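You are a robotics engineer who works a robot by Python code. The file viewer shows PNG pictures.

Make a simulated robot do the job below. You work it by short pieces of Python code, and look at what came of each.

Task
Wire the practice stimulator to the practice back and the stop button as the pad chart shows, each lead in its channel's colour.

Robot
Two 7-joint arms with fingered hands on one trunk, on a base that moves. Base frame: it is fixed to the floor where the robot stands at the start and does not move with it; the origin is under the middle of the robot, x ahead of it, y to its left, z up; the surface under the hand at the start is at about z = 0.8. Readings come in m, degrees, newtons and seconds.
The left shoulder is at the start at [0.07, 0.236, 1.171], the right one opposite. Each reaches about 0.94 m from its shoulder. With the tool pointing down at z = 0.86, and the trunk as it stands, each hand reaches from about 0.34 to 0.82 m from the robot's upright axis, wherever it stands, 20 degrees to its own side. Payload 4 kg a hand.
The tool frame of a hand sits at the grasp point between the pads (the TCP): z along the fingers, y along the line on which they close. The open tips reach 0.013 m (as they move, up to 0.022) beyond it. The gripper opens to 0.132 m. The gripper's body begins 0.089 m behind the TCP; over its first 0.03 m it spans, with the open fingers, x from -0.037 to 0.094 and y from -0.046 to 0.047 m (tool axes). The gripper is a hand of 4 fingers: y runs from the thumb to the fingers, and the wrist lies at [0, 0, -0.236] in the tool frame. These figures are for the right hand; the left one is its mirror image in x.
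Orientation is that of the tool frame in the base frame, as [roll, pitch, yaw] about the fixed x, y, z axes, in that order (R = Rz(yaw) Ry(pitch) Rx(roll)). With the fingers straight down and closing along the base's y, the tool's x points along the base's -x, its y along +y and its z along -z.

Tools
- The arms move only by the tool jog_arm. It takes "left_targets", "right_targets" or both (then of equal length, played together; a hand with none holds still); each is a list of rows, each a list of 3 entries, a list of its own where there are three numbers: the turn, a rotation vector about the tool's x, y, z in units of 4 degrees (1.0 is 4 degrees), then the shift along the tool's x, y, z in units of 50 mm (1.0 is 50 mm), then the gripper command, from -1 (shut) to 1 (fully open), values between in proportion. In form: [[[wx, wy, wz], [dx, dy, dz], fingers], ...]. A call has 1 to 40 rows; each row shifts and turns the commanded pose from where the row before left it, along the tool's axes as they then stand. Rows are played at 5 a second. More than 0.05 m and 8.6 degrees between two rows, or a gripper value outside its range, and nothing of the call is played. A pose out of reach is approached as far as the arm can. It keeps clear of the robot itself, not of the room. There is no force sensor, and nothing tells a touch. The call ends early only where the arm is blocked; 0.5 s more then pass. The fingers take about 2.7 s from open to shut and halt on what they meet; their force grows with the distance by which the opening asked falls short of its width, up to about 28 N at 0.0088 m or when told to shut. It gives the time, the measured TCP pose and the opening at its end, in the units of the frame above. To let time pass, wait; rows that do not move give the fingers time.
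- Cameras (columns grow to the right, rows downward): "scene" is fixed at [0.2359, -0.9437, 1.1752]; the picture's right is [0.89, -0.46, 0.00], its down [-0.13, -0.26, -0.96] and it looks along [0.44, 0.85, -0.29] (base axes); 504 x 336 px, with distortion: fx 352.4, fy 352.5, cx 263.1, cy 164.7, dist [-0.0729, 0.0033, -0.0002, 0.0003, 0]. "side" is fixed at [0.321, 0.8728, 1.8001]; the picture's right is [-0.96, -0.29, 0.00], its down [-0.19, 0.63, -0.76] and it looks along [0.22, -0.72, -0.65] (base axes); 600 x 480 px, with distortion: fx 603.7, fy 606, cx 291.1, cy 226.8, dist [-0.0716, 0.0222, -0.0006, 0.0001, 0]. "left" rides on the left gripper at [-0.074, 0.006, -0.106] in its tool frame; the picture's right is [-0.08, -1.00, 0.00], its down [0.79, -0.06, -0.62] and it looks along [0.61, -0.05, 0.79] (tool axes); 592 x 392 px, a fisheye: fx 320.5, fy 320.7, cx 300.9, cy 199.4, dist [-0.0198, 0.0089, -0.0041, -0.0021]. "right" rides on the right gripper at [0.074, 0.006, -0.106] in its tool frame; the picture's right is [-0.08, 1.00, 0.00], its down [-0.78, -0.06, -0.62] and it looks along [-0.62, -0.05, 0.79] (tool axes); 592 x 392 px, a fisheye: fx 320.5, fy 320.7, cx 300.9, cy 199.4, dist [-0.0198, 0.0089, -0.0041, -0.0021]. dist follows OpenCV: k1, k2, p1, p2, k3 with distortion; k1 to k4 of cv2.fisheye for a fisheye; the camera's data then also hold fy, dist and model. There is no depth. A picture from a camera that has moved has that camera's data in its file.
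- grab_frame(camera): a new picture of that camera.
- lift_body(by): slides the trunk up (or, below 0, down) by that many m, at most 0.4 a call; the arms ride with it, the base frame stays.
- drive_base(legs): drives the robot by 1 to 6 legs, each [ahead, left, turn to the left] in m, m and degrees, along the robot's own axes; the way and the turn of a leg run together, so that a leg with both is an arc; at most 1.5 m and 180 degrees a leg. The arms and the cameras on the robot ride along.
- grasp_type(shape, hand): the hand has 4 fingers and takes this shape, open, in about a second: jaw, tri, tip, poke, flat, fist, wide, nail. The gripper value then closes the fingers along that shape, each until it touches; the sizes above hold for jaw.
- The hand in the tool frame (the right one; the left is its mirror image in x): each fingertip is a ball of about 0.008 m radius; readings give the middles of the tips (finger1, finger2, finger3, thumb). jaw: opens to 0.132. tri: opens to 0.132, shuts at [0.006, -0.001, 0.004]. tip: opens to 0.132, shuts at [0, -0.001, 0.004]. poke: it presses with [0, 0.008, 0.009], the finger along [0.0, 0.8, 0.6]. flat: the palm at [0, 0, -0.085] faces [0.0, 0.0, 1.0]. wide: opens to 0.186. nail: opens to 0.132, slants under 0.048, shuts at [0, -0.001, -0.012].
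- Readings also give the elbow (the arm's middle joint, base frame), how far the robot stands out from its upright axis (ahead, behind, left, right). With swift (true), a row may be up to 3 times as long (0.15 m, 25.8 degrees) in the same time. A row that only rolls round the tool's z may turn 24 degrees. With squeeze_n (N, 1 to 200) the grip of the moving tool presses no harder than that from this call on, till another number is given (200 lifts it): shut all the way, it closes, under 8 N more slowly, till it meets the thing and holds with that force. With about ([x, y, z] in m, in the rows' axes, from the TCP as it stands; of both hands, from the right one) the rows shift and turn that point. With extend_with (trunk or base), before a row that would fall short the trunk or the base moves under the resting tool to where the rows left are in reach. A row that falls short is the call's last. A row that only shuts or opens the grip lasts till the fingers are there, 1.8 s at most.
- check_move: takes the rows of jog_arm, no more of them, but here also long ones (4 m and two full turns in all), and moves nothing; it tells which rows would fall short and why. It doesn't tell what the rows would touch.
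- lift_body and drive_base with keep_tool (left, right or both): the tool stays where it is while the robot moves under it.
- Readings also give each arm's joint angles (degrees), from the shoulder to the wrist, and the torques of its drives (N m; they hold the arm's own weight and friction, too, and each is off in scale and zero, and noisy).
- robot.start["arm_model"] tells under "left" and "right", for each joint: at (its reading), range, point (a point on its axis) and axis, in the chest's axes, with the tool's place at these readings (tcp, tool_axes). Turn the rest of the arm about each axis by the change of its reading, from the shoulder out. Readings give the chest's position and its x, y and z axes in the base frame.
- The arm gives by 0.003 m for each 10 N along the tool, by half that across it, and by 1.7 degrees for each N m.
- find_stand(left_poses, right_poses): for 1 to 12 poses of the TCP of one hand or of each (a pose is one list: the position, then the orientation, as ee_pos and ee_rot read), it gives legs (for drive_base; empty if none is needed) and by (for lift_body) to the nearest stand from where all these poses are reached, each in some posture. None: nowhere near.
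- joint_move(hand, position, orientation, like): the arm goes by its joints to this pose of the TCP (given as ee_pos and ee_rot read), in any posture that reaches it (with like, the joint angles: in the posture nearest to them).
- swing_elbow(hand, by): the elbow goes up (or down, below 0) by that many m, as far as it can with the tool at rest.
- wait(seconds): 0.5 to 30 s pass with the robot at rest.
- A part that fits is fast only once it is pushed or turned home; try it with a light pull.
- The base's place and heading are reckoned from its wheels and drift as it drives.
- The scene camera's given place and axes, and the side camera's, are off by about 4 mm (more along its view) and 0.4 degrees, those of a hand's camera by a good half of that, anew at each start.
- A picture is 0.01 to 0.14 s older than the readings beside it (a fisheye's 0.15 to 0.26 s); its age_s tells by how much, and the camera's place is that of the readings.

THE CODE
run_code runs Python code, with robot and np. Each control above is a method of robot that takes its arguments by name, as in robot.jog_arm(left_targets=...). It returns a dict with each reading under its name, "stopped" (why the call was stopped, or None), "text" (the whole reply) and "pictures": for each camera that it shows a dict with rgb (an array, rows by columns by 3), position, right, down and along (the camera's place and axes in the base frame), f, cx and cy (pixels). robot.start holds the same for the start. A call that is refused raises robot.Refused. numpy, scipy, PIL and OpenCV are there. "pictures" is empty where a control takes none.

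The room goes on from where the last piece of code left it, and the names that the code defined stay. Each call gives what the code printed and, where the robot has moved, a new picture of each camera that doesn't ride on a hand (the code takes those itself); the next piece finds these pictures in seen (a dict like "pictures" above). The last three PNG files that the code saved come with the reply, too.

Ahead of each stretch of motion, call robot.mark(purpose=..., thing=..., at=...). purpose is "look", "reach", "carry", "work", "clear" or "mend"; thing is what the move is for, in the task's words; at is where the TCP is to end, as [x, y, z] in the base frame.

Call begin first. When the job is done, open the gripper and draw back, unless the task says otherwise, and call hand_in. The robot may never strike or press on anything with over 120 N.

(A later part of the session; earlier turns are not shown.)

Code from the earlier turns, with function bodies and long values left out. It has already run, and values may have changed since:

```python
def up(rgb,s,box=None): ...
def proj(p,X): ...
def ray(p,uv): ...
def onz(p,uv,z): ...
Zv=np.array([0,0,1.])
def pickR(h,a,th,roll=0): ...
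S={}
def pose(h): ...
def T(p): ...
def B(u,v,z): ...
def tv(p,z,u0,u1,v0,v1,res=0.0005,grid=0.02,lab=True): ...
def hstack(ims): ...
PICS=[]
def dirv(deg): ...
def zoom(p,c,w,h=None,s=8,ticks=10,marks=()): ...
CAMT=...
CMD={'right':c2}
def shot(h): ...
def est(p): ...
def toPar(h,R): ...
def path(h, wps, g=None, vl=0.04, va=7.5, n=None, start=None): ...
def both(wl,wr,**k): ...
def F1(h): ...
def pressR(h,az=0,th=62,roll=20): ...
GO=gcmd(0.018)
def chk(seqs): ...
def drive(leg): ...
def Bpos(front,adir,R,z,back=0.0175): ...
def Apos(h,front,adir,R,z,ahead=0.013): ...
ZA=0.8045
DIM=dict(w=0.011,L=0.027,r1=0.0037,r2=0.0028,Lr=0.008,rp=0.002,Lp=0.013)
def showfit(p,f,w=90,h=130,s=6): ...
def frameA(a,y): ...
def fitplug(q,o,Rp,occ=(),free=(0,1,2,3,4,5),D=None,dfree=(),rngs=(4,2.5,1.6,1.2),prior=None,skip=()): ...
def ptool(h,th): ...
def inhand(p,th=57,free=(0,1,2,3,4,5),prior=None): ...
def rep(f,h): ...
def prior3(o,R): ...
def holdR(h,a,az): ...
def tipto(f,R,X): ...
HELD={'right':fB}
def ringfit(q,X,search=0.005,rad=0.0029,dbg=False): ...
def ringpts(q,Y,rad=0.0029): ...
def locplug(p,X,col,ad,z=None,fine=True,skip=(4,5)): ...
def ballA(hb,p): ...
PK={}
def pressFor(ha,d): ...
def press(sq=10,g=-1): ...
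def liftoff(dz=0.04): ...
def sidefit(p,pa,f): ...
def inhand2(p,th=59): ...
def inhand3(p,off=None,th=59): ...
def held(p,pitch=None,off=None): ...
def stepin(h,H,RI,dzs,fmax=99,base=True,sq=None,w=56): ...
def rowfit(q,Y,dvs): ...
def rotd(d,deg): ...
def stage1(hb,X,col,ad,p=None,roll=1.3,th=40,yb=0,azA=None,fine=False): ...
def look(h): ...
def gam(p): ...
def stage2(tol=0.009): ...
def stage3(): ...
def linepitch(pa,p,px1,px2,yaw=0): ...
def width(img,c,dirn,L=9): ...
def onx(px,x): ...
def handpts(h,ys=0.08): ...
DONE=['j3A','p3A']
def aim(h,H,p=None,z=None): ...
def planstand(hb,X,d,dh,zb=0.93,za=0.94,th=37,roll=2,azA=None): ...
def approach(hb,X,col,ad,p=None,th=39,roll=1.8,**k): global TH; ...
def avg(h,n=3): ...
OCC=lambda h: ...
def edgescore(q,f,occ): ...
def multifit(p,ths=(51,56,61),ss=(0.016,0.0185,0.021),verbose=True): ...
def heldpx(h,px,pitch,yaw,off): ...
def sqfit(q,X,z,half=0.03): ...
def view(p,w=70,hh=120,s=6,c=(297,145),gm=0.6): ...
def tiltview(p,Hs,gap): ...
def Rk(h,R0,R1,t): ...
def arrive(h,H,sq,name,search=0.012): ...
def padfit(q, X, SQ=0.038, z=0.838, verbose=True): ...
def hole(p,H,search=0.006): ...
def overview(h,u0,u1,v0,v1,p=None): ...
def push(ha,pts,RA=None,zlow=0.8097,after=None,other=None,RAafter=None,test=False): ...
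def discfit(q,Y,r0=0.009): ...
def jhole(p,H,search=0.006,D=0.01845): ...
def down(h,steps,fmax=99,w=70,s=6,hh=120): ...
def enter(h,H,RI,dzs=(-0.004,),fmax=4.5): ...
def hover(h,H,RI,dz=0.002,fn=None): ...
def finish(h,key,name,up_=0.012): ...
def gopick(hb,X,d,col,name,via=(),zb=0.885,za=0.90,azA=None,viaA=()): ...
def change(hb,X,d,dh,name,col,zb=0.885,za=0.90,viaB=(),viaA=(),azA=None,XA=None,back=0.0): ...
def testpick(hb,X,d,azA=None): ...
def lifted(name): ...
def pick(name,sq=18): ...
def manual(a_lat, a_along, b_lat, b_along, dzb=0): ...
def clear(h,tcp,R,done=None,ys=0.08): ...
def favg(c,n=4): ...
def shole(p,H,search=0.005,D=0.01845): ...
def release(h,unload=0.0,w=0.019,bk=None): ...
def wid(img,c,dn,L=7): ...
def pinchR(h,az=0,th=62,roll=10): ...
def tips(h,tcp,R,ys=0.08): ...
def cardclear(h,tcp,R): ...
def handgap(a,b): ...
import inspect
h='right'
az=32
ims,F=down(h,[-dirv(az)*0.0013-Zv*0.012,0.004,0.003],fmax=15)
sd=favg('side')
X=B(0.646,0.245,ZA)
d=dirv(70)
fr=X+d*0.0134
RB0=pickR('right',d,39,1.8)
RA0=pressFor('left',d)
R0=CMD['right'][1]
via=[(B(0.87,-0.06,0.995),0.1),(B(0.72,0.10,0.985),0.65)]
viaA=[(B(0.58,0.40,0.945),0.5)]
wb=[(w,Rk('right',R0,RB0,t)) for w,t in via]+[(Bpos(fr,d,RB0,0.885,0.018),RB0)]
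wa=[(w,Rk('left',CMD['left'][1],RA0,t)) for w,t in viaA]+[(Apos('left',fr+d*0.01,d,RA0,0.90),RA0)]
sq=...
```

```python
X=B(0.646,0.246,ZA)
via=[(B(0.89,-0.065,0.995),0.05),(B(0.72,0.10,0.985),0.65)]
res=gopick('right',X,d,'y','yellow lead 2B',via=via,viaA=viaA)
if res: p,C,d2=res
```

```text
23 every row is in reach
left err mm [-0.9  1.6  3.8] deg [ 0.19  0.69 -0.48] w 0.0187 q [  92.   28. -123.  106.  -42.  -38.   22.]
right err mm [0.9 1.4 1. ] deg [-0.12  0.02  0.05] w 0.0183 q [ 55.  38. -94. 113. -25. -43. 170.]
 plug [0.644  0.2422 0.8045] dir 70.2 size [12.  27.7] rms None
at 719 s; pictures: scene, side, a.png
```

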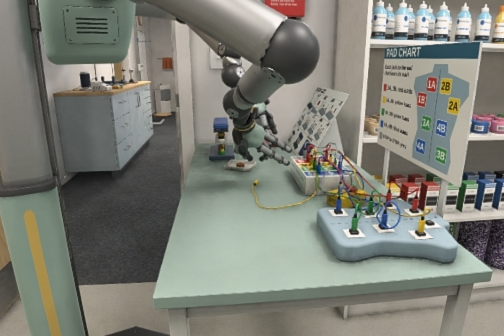

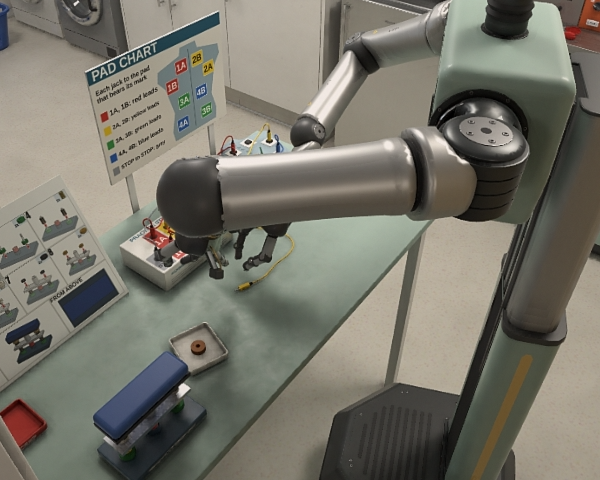

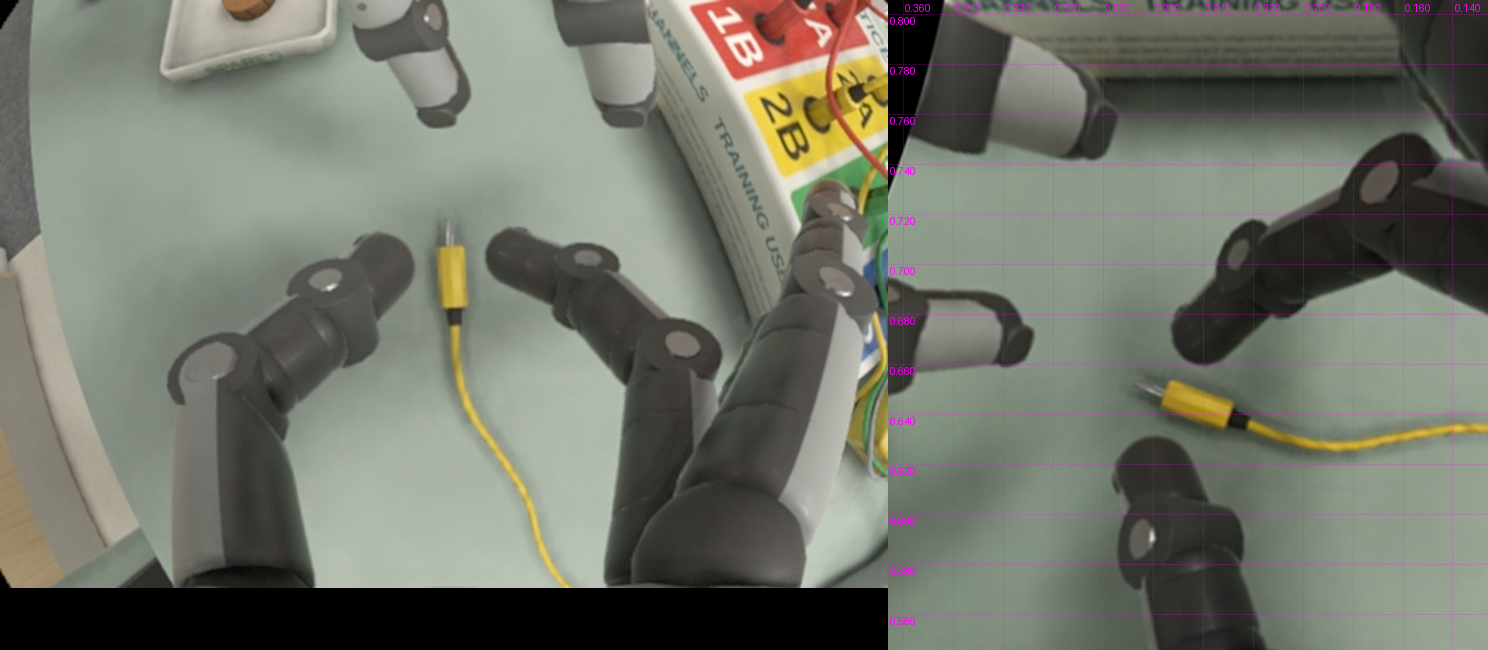

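```python
t=testpick('right',C,d2);print(t)
if t.startswith('every'):
    print(approach('right',C,'y',d2,p))
```

```text
every row is in reach
 plug [0.644  0.2422 0.8045] dir 69.9 size [12.  27.8] rms None
 plug [0.6436 0.2433 0.8045] dir 71.8 size [11.7 28.3] rms 0.45
 ball off mm [1.4 2.6]
 F [-1.2 -3.4  7. ] dz [np.float64(0.3), np.float64(3.3)]
 plug [0.6444 0.2425 0.8045] dir 68.0 size [11.7 28.4] rms 0.48
 ball off mm [-1. -1.]
 corr B [ 0.5 -0.7  0. ] A [4.3 0.6 0. ]
True
at 721 s; pictures: scene, side, a.png
```

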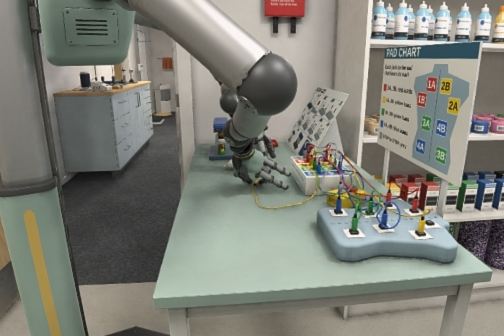

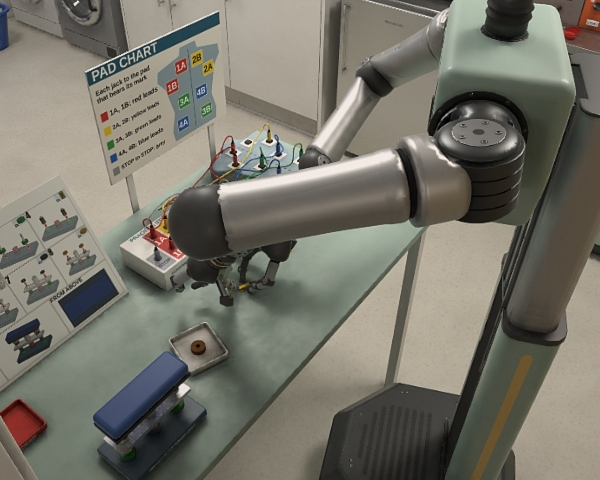

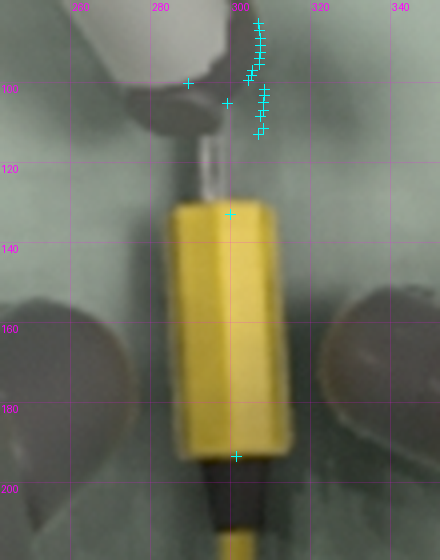

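```python
p=avg('right');q=est(p)
print({k:(T(v).round(4) if getattr(v,'shape',None)==(3,) else '') for k,v in PK.items()})
print('a-cmd',(T(PK['a']-CMD['left'][0])*1000).round(1),'b-cmd',(T(PK['b']-CMD['right'][0])*1000).round(1))
print('err L',(T(pose('left')[0]-CMD['left'][0])*1000).round(1),'R',(T(pose('right')[0]-CMD['right'][0])*1000).round(1))
print(S['left_fingertips'],S['right_fingertips'])
pa=avg('left')
hstack([zoom(gam(p),(297,140),80,130,7,10),up(gam(pa)['rgb'],1.6)]).save('a.png')
```

```text
{'hb': '', 'ha': '', 'C': array([0.6444, 0.2425, 0.8045]), 'd': array([0.3754, 0.9269, 0.    ]), 'col': '', 'RB': '', 'RA': '', 'roll': '', 'offA': array([0.0014, 0.0026, 0.    ]), 'b': array([0.6412, 0.2347, 0.8147]), 'a': array([0.7127, 0.3492, 0.8536]), 'im': '', 'pitch': '', 'tb': '', 'name': '', 'th': '', 'yb': '', 'F': array([ 0.0667, -3.6049,  7.    ]), 'grip0': '', 'pB': '', 'pA': ''}
a-cmd [4.3 0.6 0. ] b-cmd [ 0.5 -0.7  0. ]
err L [-0.3  1.9  3.3] R [-0.   0.1  0.3]
[[-0.023, 0.1009, -0.0105], [-0.0006, 0.0171, 0.0047], [0.0229, 0.1028, -0.0121], [-0.0003, -0.02, 0.0045]] [[0.0227, 0.1024, -0.0122], [-0.0002, 0.0173, 0.005], [-0.0232, 0.1006, -0.0099], [0.0003, -0.0198, 0.0044]]
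at 721 s; pictures: a.png
```

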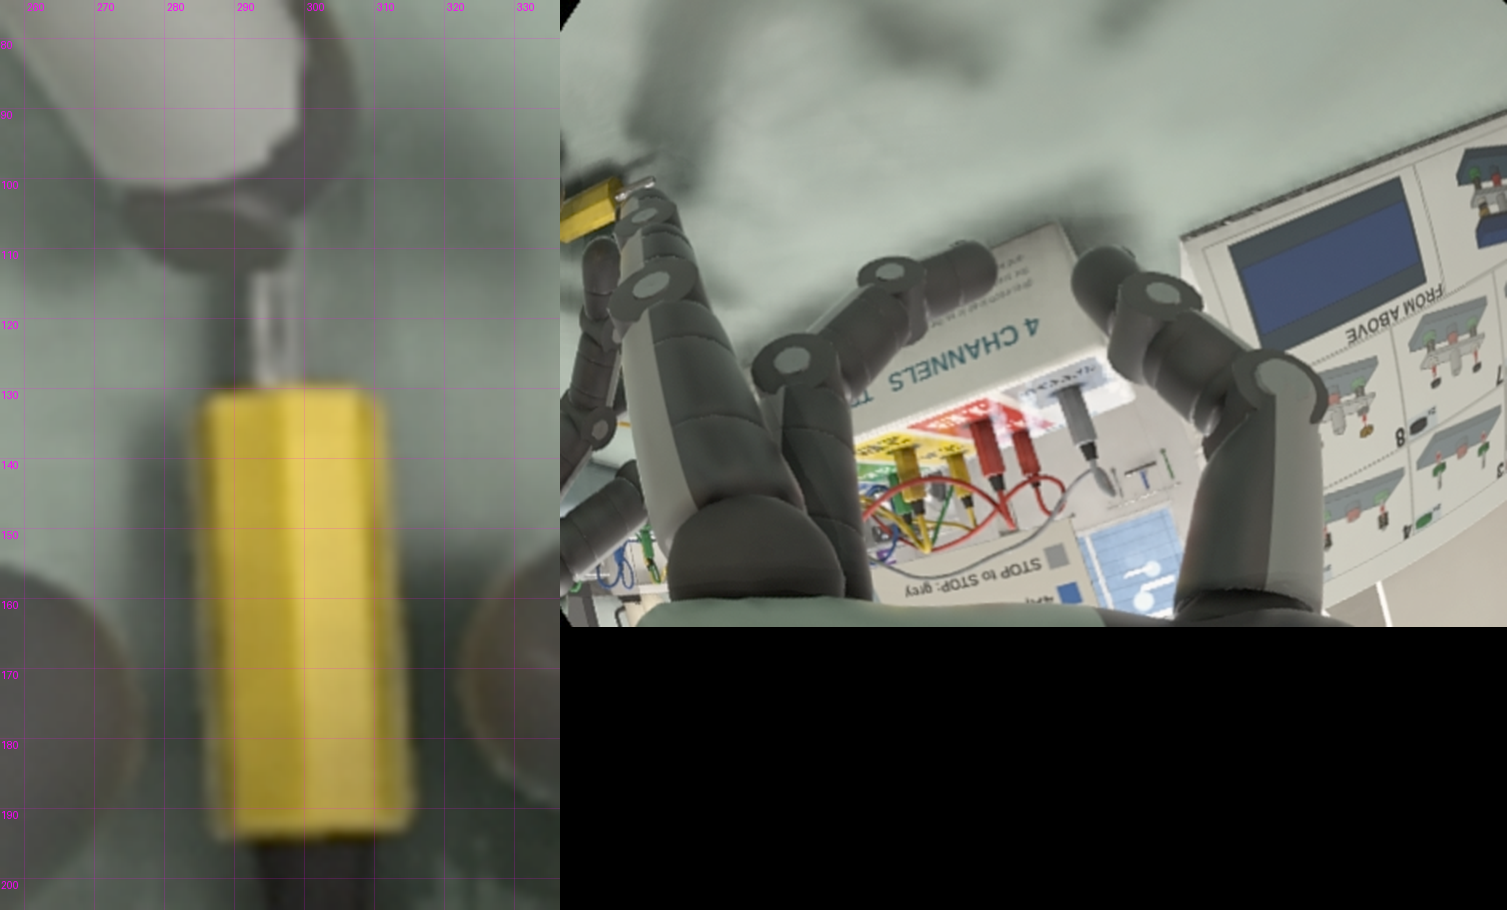

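```python
dT=dirv(71.3);Cf=onz(q,np.array([297.6,131.5]),0.8045+0.004);Cr=onz(q,np.array([301.1,193.0]),0.8045+0.004);print(T(Cf),T(Cr),np.degrees(np.arctan2(*(T(Cf-Cr)[[1,0]]))))
dT=(Cf-Cr)/np.linalg.norm(Cf-Cr);Cn=(Cf+Cr)/2;Cn[2]=0.8045;print(T(Cn),DIM)
pts=[Cn+dT*0.0134,Cn+dT*(0.0134+DIM['Lp'])]
def marks_for(pic):
    qa=est(pic);return [proj(qa,x) for x in pts],[proj(pic,x) for x in pts]
m1,m2=marks_for(pa);print(np.round(m1,1),np.round(m2,1))
zoom(gam(pa),(45,125),90,70,12,10,marks=m1+m2).save('a.png')
Fb=CMD['left'][0]+CMD['left'][1]@F1('left');print('ball cmd',T(Fb),proj(q,Fb),'F1',F1('left'))
Pm,Rm=pose('left');print('ball meas',T(Pm+Rm@np.array(S['left_fingertips'][0])),proj(q,Pm+Rm@np.array(S['left_fingertips'][0])))
pr=PK['pA'];print(pr['cmd'][0])
```

```text
[0.6485 0.2552 0.8085] [0.6393 0.2303 0.8085] 69.68037938855683
[0.6439 0.2427 0.8045] {'w': 0.0112, 'L': 0.0268, 'r1': 0.0037, 'r2': 0.0028, 'Lr': 0.008, 'rp': 0.002, 'Lp': 0.014}
[[ 38.8 125. ]
 [ 62.1 114.9]] [[ 39.6 124. ]
 [ 62.7 114. ]]
ball cmd [0.651  0.2674 0.8185] [290.7495  97.3994] F1 [-0.023   0.1022 -0.012 ]
ball meas [0.6523 0.2704 0.8209] [290.5531  88.0347]
[0.583  0.2257 0.9204]
at 721 s; pictures: a.png
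```

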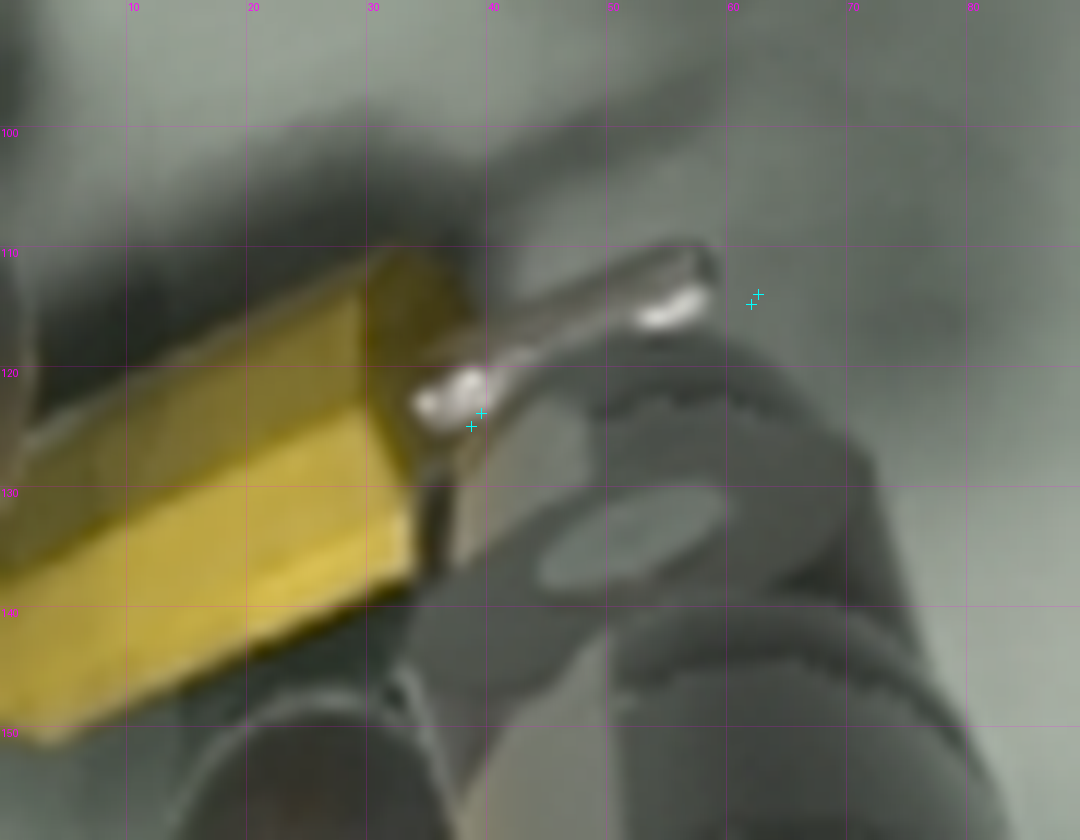

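```python
Ba=onz(q,np.array([288,90.]),0.821);rt=np.cross(dT,Zv);al=(Ba-Cn)@dT-0.0134;print('ball',T(Ba),'along',al,'lat',(Ba-Cn)@rt)
PK['a']=CMD['left'][0]+rt*0.00225+dT*(0.0135-al)-Zv*0.002;PK['d']=dT;print((T(PK['a']-CMD['left'][0])*1000).round(1))
PK['b']=CMD['right'][0]+(PK['b']-CMD['right'][0])*0.5
print(pick('yellow lead 2B'))
```

```text
ball [0.6511 0.27   0.821 ] along 0.01464807700653683 lat -0.002720231482602715
[ 1.7 -1.9 -2. ]
left err mm [0.2 0.9 3.4] deg [-0.29  0.57 -0.25] w 0.0187 q [  81.   24. -125.   97.  -30.  -41.   13.]
right err mm [-0.   0.7 -0.2] deg [-0.15  0.02 -0.04] w 0.0087 q [ 43.  36. -92. 103. -13. -39. 154.]
[[0.0227, 0.097, -0.0077], [0.0006, 0.0113, 0.004], [-0.0223, 0.0929, -0.0037], [0.0006, -0.0128, 0.0029]]
 s 22.1 off -0.5
pitch 57.3 yaw 0.3 pinch in plug frame mm [-19.3  -1.6   2.4] tip [20.4  0.7 30.9] rms 0.28 sd [0.6 0.4 0.7 0.8 0.9 0.5]
left err mm [-1.5  1.3  3.6] deg [-0.09  0.66 -0.29] w 0.0187 q [  87.   28. -119.  106.  -43.  -41.   20.]
right err mm [ 1.6  0.3 -0.2] deg [-0.08  0.03 -0.12] w 0.0073 q [ 43.  38. -85. 109. -21. -43. 158.]
[[0.0233, 0.0871, -0.0008], [0.0003, 0.0117, 0.0051], [-0.0234, 0.0823, 0.002], [0.0001, -0.0128, 0.0034]]
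pitch 56.8 yaw 0.0 pinch in plug frame mm [-20.3  -0.9   1.2] tip [20.   0.3 32.4] rms 0.23 sd [0.3 0.2 0.5 0.6 0.5 0.3]
pitch 80.5 yaw 9.0 pinch in plug frame mm [-22.2   0.1 -13.9] tip [-6.9 11.  41. ] rms 0.41 sd [0.3 1.2 1.8 1.5]
tipc [0.018  0.0002 0.033 ]
0.632 pitch 58.0 yaw -0.4 pinch in plug frame mm [-19.   -0.3   3.8] tip [20.7  0.2 30.5] rms 0.37 sd [0.7 0.1 0.9 1.9 0.9 0.3]
0.632 pitch 58.1 yaw -0.4 pinch in plug frame mm [-18.9  -0.3   3.9] tip [20.7  0.2 30.4] rms 0.38 sd [0.6 0.1 0.8 1.9 0.8 0.2]
0.532 pitch 63.2 yaw 0.8 pinch in plug frame mm [-14.6   0.6   9.6] tip [21.4  0.9 25.8] rms 0.3 sd [0.8 0.1 0.9 2.2 1.1 0.3]
0.408 pitch 61.6 yaw 1.2 pinch in plug frame mm [-10.   -0.   15.9] tip [25.4  1.2 18. ] rms 0.27 sd [0.9 0.1 1.1 1.5 0.9 0.2]
True
at 725 s; pictures: scene, side, a.png, b.png
```

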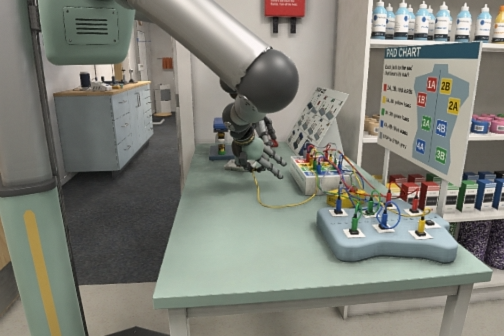

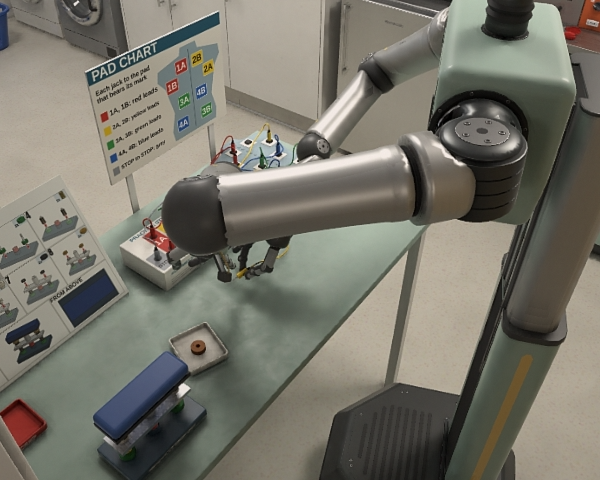

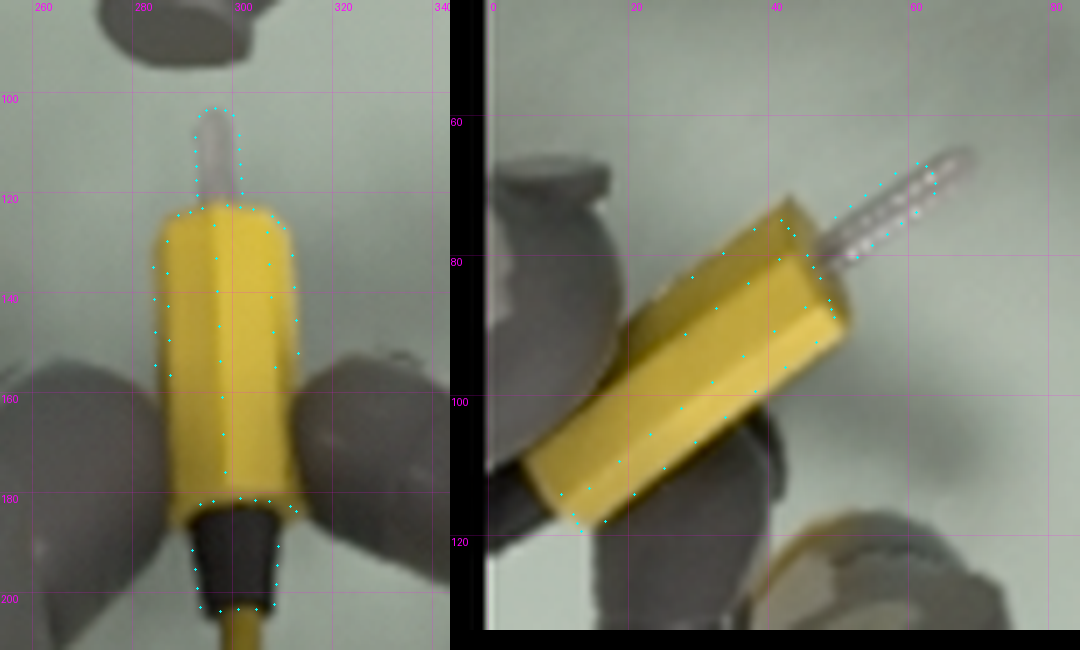

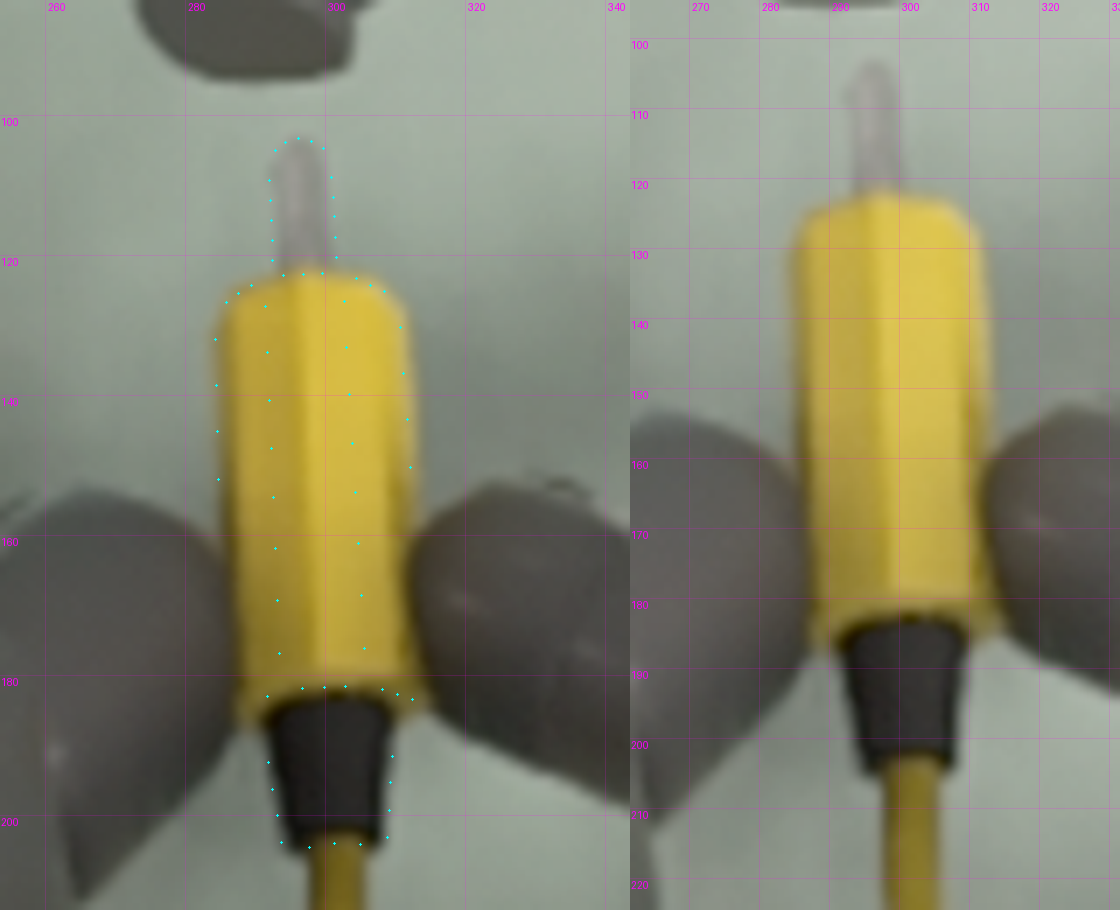

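```python
h='right';f=heldpx(h,(296.3,107.0),57.5,0.0,-0.0022);HELD[h]=f
H=B(0.9865,-0.1675,0.846)
for az in range(-44,100,8):
    RI=holdR(h,f['a'],az);tg=tipto(f,RI,H-[0,0,0.017])
    umax=max((np.array([T(tg+RI@x)[0] for x in P_])+r_).max() for P_,r_ in handpts(h,0.087).values())
    print(az,T(tg).round(3),round(umax,3),clear(h,tg,RI,ys=0.085))
sd=favg('side');sc=favg('scene')
hstack([zoom(gam(sc),(350,190),220,130,6,20)]).save('a.png');hstack([zoom(gam(sd),(255,155),120,90,10,20)]).save('b.png')
```

```text
tipc [17.2 -0.2 35.6]
-44 [ 0.983 -0.164  0.87 ] 1.067 thumb 17(back) | f2 16(p1A) | spare_lo 7(back) | spare_hi 40(back) | cam 26(p3A)
-36 [ 0.983 -0.165  0.87 ] 1.059 thumb 14(p2A) | f2 13(p1A) | spare_lo 7(back) | spare_hi 36(back) | cam 17(p3A)
-28 [ 0.982 -0.165  0.87 ] 1.05 thumb 10(p2A) | f2 12(p1A) | spare_lo 7(back) | spare_hi 32(p1A) | cam 15(p3A)
-20 [ 0.982 -0.166  0.87 ] 1.04 thumb 9(p2A) | f2 12(p1A) | spare_lo 7(back) | spare_hi 25(p1A) | cam 19(p3A)
-12 [ 0.982 -0.166  0.87 ] 1.029 thumb 10(p2A) | f2 15(p1A) | spare_lo 7(back) | spare_hi 19(p1A) | cam 28(p4B)
-4 [ 0.982 -0.167  0.87 ] 1.017 thumb 13(p2A) | f2 18(back) | spare_lo 7(back) | spare_hi 13(p1A) | cam 19(p4B)
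4 [ 0.982 -0.168  0.87 ] 1.005 thumb 17(p2A) | f2 18(back) | spare_lo 7(back) | spare_hi 9(p1A) | cam 16(p4B)
12 [ 0.982 -0.168  0.87 ] 0.996 thumb 17(back) | f2 18(back) | spare_lo 7(back) | spare_hi 8(p1A) | cam 17(p4B)
20 [ 0.982 -0.169  0.87 ] 0.998 thumb 17(back) | f2 18(back) | spare_lo 7(back) | spare_hi 11(p1A) | cam 24(p4B)
28 [ 0.982 -0.17   0.87 ] 0.999 thumb 17(back) | f2 18(back) | spare_lo 7(back) | spare_hi 16(p1A) | cam 35(p4B)
36 [ 0.983 -0.17   0.87 ] 1.005 thumb 17(back) | f2 18(back) | spare_lo 7(back) | spare_hi 19(p1B) | cam 45(p2A)
44 [ 0.983 -0.171  0.87 ] 1.012 thumb 17(back) | f2 18(back) | spare_lo 7(back) | spare_hi 22(p1B) | cam 44(p2A)
52 [ 0.984 -0.171  0.87 ] 1.018 thumb 17(back) | f2 18(back) | spare_lo 7(back) | spare_hi 30(p1B) | cam 45(p2A)
60 [ 0.984 -0.171  0.87 ] 1.025 thumb 17(back) | f2 18(back) | spare_lo 7(back) | spare_hi 32(back) | cam 48(p2A)
68 [ 0.985 -0.172  0.87 ] 1.031 thumb 17(back) | f2 18(back) | spare_lo 7(back) | spare_hi 32(back) | cam 53(p2A)
76 [ 0.985 -0.172  0.87 ] 1.036 thumb 17(back) | f2 18(back) | spare_lo 7(back) | spare_hi 32(back) | cam 59(p2A)
84 [ 0.986 -0.172  0.87 ] 1.04 thumb 17(back) | f2 17(p2A) | spare_lo 7(back) | spare_hi 26(p4B) | cam 66(p2A)
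92 [ 0.987 -0.172  0.87 ] 1.044 thumb 17(back) | f2 14(p2A) | spare_lo 7(back) | spare_hi 18(p4B) | cam 74(back)
at 725 s; pictures: a.png, b.png
```

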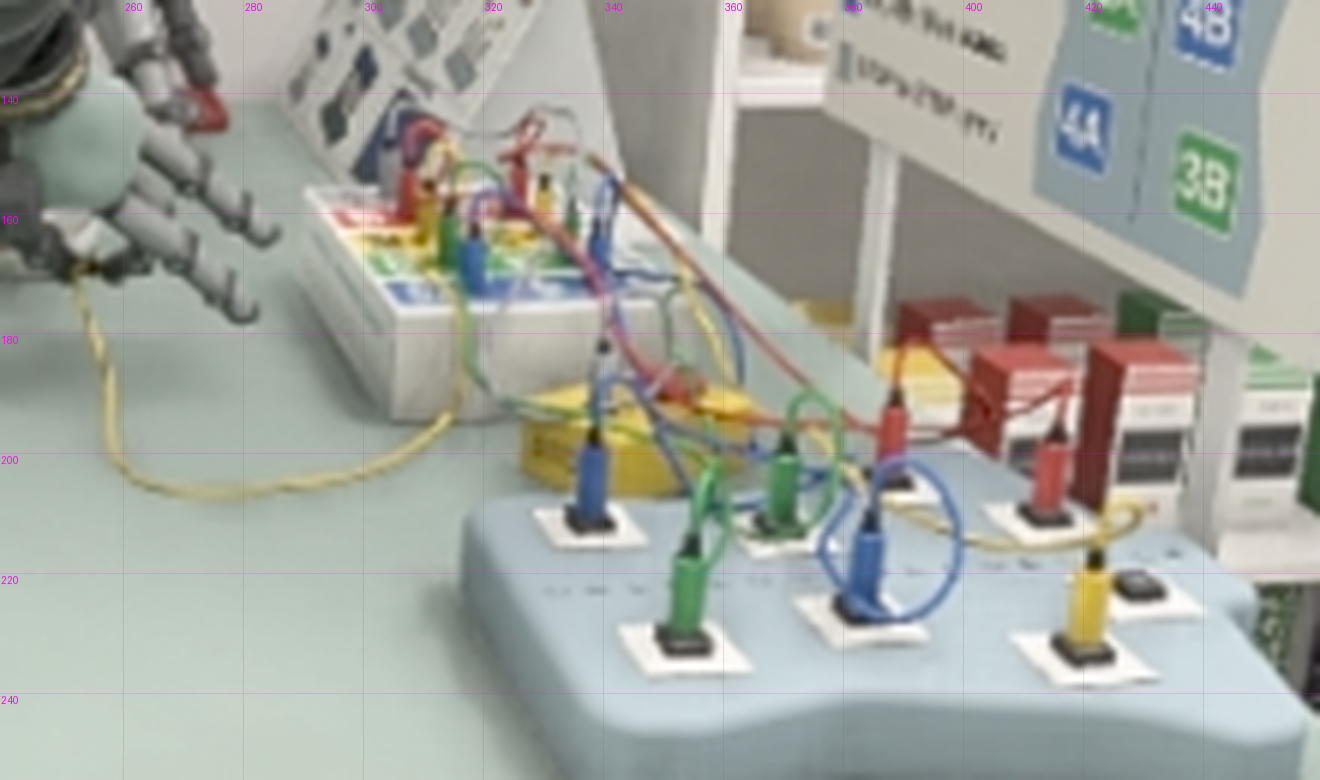

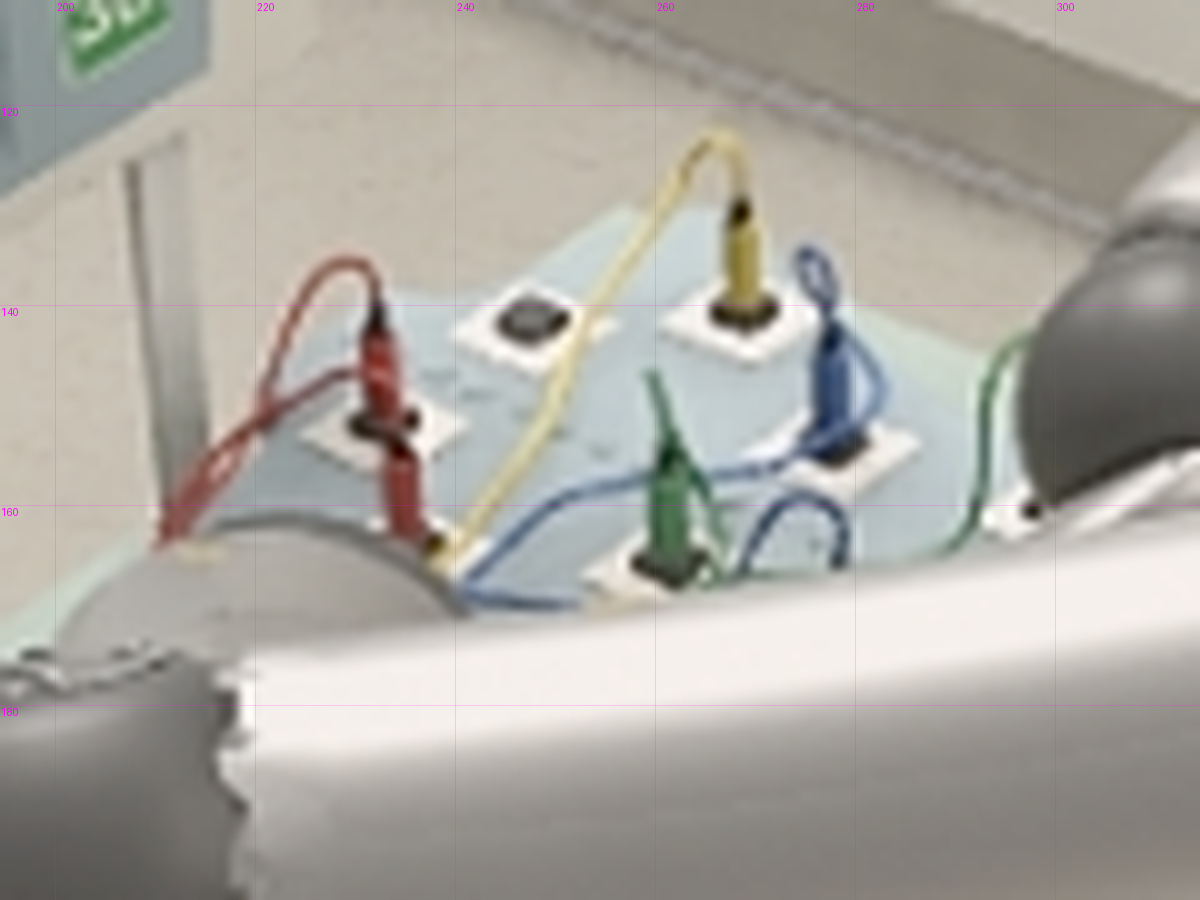

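```python
cand=[(i,T(x['cmd'][0]).round(3)) for i,x in enumerate(PICS) if x.get('h')=='right'][-40:]
print(cand)
```

```text
Traceback (most recent call last):
  File "code310", line 1, in <module>
    cand=[(i,T(x['cmd'][0]).round(3)) for i,x in enumerate(PICS) if x.get('h')=='right'][-40:]
               ~^^^^^^^
KeyError: 'cmd'
at 725 s; pictures: none, as the robot has not moved
```

```python
print(len(PICS),PICS[-1].keys())
for i in range(len(PICS)-45,len(PICS)):
    x=PICS[i];print(i,x.get('h'),T(x['position']).round(3),'cmd' in x)
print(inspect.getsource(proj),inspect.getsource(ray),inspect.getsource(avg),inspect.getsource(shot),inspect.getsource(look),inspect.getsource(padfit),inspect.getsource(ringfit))
```

```text
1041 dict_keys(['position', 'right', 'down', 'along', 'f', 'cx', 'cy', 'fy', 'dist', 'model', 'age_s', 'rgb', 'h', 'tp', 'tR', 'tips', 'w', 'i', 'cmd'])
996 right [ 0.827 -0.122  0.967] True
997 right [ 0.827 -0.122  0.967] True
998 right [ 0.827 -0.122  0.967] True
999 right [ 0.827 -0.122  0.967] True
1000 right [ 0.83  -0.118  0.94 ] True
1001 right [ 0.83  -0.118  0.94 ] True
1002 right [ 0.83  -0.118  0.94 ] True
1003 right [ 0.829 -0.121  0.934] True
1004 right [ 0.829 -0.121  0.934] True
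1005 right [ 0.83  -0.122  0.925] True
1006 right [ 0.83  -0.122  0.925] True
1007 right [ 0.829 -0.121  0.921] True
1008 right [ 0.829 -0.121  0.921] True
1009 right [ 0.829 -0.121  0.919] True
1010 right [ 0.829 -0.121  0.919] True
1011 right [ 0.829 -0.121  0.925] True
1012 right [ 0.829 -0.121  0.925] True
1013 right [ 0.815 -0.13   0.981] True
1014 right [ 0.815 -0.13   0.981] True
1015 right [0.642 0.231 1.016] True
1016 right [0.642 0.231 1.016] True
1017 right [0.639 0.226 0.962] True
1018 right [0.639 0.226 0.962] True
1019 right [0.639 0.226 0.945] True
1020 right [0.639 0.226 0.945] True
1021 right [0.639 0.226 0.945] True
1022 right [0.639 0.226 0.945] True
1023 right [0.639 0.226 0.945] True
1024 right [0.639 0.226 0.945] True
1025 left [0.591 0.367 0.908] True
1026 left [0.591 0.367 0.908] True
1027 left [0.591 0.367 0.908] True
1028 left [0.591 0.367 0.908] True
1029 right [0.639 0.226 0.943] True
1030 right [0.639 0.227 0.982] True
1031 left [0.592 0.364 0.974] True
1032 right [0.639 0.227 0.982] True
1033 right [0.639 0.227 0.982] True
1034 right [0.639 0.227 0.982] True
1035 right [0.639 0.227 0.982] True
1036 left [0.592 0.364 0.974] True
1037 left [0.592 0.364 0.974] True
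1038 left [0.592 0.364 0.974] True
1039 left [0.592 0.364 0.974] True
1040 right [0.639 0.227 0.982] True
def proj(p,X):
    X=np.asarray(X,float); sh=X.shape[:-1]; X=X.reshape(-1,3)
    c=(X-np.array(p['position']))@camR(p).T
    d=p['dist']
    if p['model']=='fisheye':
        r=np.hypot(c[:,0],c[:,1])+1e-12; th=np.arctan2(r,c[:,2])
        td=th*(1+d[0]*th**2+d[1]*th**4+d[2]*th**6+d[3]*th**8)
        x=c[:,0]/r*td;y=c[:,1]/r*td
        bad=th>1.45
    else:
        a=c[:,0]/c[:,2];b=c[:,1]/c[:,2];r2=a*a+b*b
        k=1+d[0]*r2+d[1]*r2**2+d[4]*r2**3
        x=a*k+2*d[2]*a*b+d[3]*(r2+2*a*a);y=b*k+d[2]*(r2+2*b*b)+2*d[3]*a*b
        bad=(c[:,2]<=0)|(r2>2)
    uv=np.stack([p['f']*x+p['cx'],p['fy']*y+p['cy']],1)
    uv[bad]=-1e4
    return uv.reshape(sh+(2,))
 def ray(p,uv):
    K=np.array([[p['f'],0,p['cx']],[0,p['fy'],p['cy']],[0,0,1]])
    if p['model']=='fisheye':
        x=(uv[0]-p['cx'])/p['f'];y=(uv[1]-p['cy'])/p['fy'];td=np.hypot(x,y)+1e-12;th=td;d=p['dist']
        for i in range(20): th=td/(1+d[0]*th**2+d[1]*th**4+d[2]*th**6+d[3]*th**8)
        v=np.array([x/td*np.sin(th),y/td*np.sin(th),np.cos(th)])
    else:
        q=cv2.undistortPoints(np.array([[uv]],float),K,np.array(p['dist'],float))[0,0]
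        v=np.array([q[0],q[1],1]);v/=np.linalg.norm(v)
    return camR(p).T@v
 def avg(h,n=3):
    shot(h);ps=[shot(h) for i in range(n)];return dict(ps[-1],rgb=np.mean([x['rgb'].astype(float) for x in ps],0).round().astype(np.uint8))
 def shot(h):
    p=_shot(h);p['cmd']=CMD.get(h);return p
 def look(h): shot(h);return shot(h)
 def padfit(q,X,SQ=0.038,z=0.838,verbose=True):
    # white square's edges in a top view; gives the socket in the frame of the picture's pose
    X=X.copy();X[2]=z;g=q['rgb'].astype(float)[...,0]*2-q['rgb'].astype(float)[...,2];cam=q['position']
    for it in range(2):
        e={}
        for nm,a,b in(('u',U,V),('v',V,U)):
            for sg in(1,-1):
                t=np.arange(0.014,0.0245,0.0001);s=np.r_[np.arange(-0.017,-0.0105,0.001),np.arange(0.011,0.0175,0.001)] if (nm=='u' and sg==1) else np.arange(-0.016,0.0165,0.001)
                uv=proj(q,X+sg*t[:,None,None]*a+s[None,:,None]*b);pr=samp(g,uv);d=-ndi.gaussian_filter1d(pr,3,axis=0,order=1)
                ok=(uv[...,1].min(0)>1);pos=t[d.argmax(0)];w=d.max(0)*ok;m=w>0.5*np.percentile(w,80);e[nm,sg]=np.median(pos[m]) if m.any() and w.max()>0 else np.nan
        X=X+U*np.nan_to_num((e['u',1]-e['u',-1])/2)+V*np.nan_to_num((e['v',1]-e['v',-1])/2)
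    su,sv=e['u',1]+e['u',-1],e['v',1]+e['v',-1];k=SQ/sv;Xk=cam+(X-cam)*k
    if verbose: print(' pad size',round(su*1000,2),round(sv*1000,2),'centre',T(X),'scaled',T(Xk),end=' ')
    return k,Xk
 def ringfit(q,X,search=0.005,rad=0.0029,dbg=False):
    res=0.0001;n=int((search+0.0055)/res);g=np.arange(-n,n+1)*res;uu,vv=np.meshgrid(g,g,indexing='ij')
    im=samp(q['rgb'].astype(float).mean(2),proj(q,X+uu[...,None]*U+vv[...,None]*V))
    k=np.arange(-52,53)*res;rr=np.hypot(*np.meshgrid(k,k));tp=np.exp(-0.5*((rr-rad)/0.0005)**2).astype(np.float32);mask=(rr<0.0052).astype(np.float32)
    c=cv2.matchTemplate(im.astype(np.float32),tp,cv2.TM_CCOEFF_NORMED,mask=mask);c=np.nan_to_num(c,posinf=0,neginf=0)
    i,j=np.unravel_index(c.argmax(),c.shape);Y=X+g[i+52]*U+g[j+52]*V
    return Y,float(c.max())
at 725 s; pictures: none, as the robot has not moved
```

```python
qh=est(PICS[998])
cur=np.array([(0,186),(30,165),(100,140),(170,122),(230,102),(300,75),(370,62),(450,62),(520,66),(600,77)])/2.
cur=np.vstack([np.linspace(a,b,12) for a,b in zip(cur[:-1],cur[1:])])
off=proj(sd,H)-np.array([247.5,141.3]);print('side off',off)
out=[]
for px in [(266.8,123.2),(264,126.5),(260,132.5),(257.5,136.5),(255,140.5),(251.5,147.5),(249,153),(244,160.5)]:
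    r_=ray(sd,np.array(px)+off);c0=np.array(sd['position']);zs=np.arange(0.836,0.93,0.0005);Pz=c0+r_*((zs-c0[2])/r_[2])[:,None]
    uv=proj(qh,Pz);dd=np.linalg.norm(uv[:,None]-cur[None],axis=2).min(1);k=dd.argmin();print(px,T(Pz[k]).round(3),dd[k].round(1));out.append(Pz[k])
out=np.array(out);top2=B(0.938,-0.211,0.882)
cab=np.vstack([B(0.938,-0.211,0.846),top2,B(0.94,-0.212,0.895),out]);cab=np.vstack([np.linspace(a,b,15) for a,b in zip(cab[:-1],cab[1:])])
for az in range(4,92,8):
    RI=holdR(h,f['a'],az);o=[]
    for dz in(0.032,0.003,-0.005):
        tg=tipto(f,RI,H+[0,0,dz]);cam=tg+RI@CAMT[h]['position'];e=(H-cam)/np.linalg.norm(H-cam);w=cab-cam;t_=w@e;dist=np.linalg.norm(w-t_[:,None]*e,axis=1)
        o.append(round(float((dist/t_*320).min()),1))
    tg=tipto(f,RI,H-[0,0,0.016]);cl=[int(1000*min(np.linalg.norm(cab-(tg+RI@x),axis=1).min()-rr for x,rr in zip(P_,r_))) for k,(P_,r_) in handpts(h,0.085).items()]
    print(az,o,cl)
```

```text
side off [1.6817 0.927 ]
(266.8, 123.2) [ 0.951 -0.214  0.896] 25.1
(264, 126.5) [ 0.954 -0.205  0.889] 2.0
(260, 132.5) [ 0.96  -0.194  0.872] 1.2
(257.5, 136.5) [ 0.957 -0.178  0.868] 0.3
(255, 140.5) [ 0.954 -0.163  0.863] 0.3
(251.5, 147.5) [ 0.951 -0.144  0.851] 0.9
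(249, 153) [ 0.945 -0.126  0.845] 0.4
(244, 160.5) [ 0.935 -0.092  0.842] 0.4
4 [19.3, 10.4, 6.8] [3, 22, 20, 64, 69]
12 [17.0, 7.0, 3.0] [8, 19, 10, 55, 62]
20 [15.4, 4.4, 0.4] [14, 17, 6, 46, 55]
28 [14.8, 3.0, 1.8] [17, 14, 9, 39, 49]
36 [15.2, 2.7, 2.3] [20, 11, 17, 33, 45]
44 [16.6, 3.6, 2.3] [23, 9, 25, 30, 43]
52 [13.7, 4.9, 7.8] [27, 7, 33, 31, 43]
60 [22.4, 22.4, 23.4] [29, 5, 29, 34, 46]
68 [34.0, 36.2, 38.1] [31, 3, 23, 39, 50]
76 [43.1, 49.0, 51.7] [32, 2, 18, 43, 53]
84 [51.9, 60.6, 63.8] [33, 1, 13, 43, 59]
at 725 s; pictures: none, as the robot has not moved
```

```python
def tri(a,pa_,b,pb_):
    A=np.zeros((3,3));y=np.zeros(3)
    for p_,px in((a,pa_),(b,pb_)):
        r_=ray(p_,np.array(px,float));M=np.eye(3)-np.outer(r_,r_);A+=M;y+=M@np.array(p_['position'])
    return np.linalg.solve(A,y)
print('chart corner',T(tri(sc,(459,187),sd,(216,116.2))),'pad2B',T(tri(sc,(429.7,222),sd,(247.5,141.3))))
az=66;RI=holdR(h,f['a'],az);R0=CMD[h][1];print(T(CMD[h][0]),toPar(h,R0),toPar(h,RI))
J=B(0.823,0.235,0.895)
w1=[(B(0.645,0.19,0.95),Rk(h,R0,RI,0.08)),(B(0.70,0.09,1.20),Rk(h,R0,RI,0.5)),(B(0.83,-0.02,1.245),Rk(h,R0,RI,0.85))]
w2=[(B(0.93,-0.085,1.16),RI),(tipto(f,RI,H+[0,0,0.11]),RI),(tipto(f,RI,H+[0,0,0.032]),RI)]
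RL=pressR('left',-32,62,8);wl=[(B(0.60,0.38,1.0),RL)]
sq={h:path(h,w1+w2,vl=0.045),'left':path('left',wl,vl=0.02)};print(len(sq[h]),len(sq['left']),chk(sq))
for i,s in enumerate(sq[h]):
    umax=max((np.array([T(s[0]+s[1]@x)[0] for x in P_])+r_).max() for P_,r_ in handpts(h,0.087).values())
    print(T(s[0]).round(3),round(np.linalg.norm(s[0]+Zv*0.012-J),3),round(handgap(sq['left'][min(i,len(sq['left'])-1)],s),3),round(umax,3),clear(h,s[0],s[1],ys=0.087)[30:])
```

```text
chart corner [ 1.077  -0.1353  0.9086] pad2B [ 0.9924 -0.1692  0.8426]
[0.641  0.235  0.8547] [ 28.6239 -26.5408 -19.4787] [ 23.1806 -22.7796 156.    ]
33 9 every row is in reach
[0.641 0.226 0.874] 0.182 0.029 0.737  | spare_lo 48(stim) | spare_hi 47(stim) | cam 178(stim)
[0.642 0.207 0.913] 0.186 0.034 0.737  | spare_lo 81(stim) | spare_hi 62(stim) | cam 211(stim)
[0.645 0.189 0.952] 0.196 0.051 0.739  | spare_lo 114(j3B) | spare_hi 96(stim) | cam 245(stim)
[0.651 0.176 0.987] 0.21 0.073 0.746  | spare_lo 144(j3B) | spare_hi 120(j4B) | cam 272(j3B)
[0.656 0.164 1.02 ] 0.227 0.1 0.752  | spare_lo 176(j3B) | spare_hi 150(j4B) | cam 298(j4B)
[0.66  0.154 1.051] 0.247 0.128 0.756 | spare_lo 208(j3B) | spare_hi 182(j4B) | cam 322(j4B)
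[0.665 0.146 1.08 ] 0.268 0.156 0.759  spare_lo 239(j3B) | spare_hi 214(j4B) | cam 345(j4B)
[0.67  0.137 1.106] 0.288 0.183 0.761  spare_lo 267(j3B) | spare_hi 244(j4B) | cam 366(j4B)
[0.675 0.129 1.131] 0.307 0.206 0.761  spare_lo 293(j3B) | spare_hi 272(j4B) | cam 384(j4B)
[0.68  0.121 1.152] 0.325 0.226 0.761  spare_lo 316(j3B) | spare_hi 297(j4B) | cam 400(j4B)
[0.685 0.113 1.171] 0.342 0.246 0.76  spare_lo 335(j3B) | spare_hi 319(j4B) | cam 413(j4B)
[0.691 0.103 1.186] 0.356 0.262 0.758  spare_lo 351(j3B) | spare_hi 337(j4B) | cam 423(j4B)
[0.698 0.093 1.198] 0.367 0.269 0.756  spare_lo 362(j3B) | spare_hi 350(j4B) | cam 430(j4B)
[0.706 0.081 1.206] 0.377 0.275 0.755  spare_lo 368(j4B) | spare_hi 360(j4B) | cam 434(j4B)
[0.717 0.069 1.214] 0.385 0.283 0.755  spare_lo 373(j4B) | spare_hi 368(j4B) | cam 437(j4B)
[0.729 0.058 1.222] 0.394 0.293 0.757  spare_lo 376(j4B) | spare_hi 374(j4B) | cam 434(p4A)
[0.743 0.045 1.228] 0.402 0.304 0.761  spare_lo 377(j4B) | spare_hi 379(j4B) | cam 427(p4A)
[0.759 0.033 1.234] 0.41 0.316 0.775  spare_lo 378(j4B) | spare_hi 383(j4B) | cam 420(p4A)
[0.776 0.02  1.239] 0.418 0.329 0.797  spare_lo 377(j4B) | spare_hi 385(j4B) | cam 413(p4A)
[0.795 0.006 1.242] 0.427 0.344 0.82  spare_lo 375(j4B) | spare_hi 385(j4B) | cam 406(p4A)
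[ 0.814 -0.008  1.244] 0.436 0.36 0.844  spare_lo 374(j4B) | spare_hi 385(j4B) | cam 400(p4A)
[ 0.834 -0.023  1.245] 0.444 0.377 0.868  spare_lo 371(j4B) | spare_hi 383(j4B) | cam 395(p4A)
[ 0.856 -0.036  1.235] 0.446 0.392 0.894  spare_lo 356(p4A) | spare_hi 373(j4B) | cam 384(p4A)
[ 0.879 -0.049  1.218] 0.442 0.406 0.921  spare_lo 327(p4A) | spare_hi 356(j4B) | cam 364(p3B)
[ 0.906 -0.065  1.192] 0.438 0.421 0.95  spare_lo 292(p4A) | spare_hi 324(p4A) | cam 337(p4B)
[ 0.929 -0.084  1.161] 0.437 0.434 0.974  spare_lo 258(p4A) | spare_hi 287(p3A) | cam 306(p4B)
[ 0.946 -0.108  1.13 ] 0.44 0.45 0.991  spare_lo 224(p3A) | spare_hi 251(p3A) | cam 277(p4B)
[ 0.961 -0.132  1.097] 0.447 0.468 1.006  spare_lo 191(p3A) | spare_hi 216(p3A) | cam 244(p2A)
[ 0.974 -0.153  1.062] 0.453 0.485 1.019  spare_lo 159(p3A) | spare_hi 182(p3A) | cam 211(p2A)
[ 0.983 -0.168  1.023] 0.456 0.498 1.028  spare_lo 119(p4B) | spare_hi 146(p3A) | cam 176(p2A)
[ 0.984 -0.172  0.98 ] 0.448 0.5 1.029  spare_lo 78(p4B) | spare_hi 106(p3A) | cam 138(p2A)
[ 0.984 -0.172  0.937] 0.441 0.503 1.029 pare_lo 39(p4B) | spare_hi 67(p3A) | cam 99(p2A)
[ 0.984 -0.172  0.919] 0.439 0.504 1.029 pare_lo 26(p4B) | spare_hi 53(p3A) | cam 85(p2A)
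at 725 s; pictures: scene, side
```

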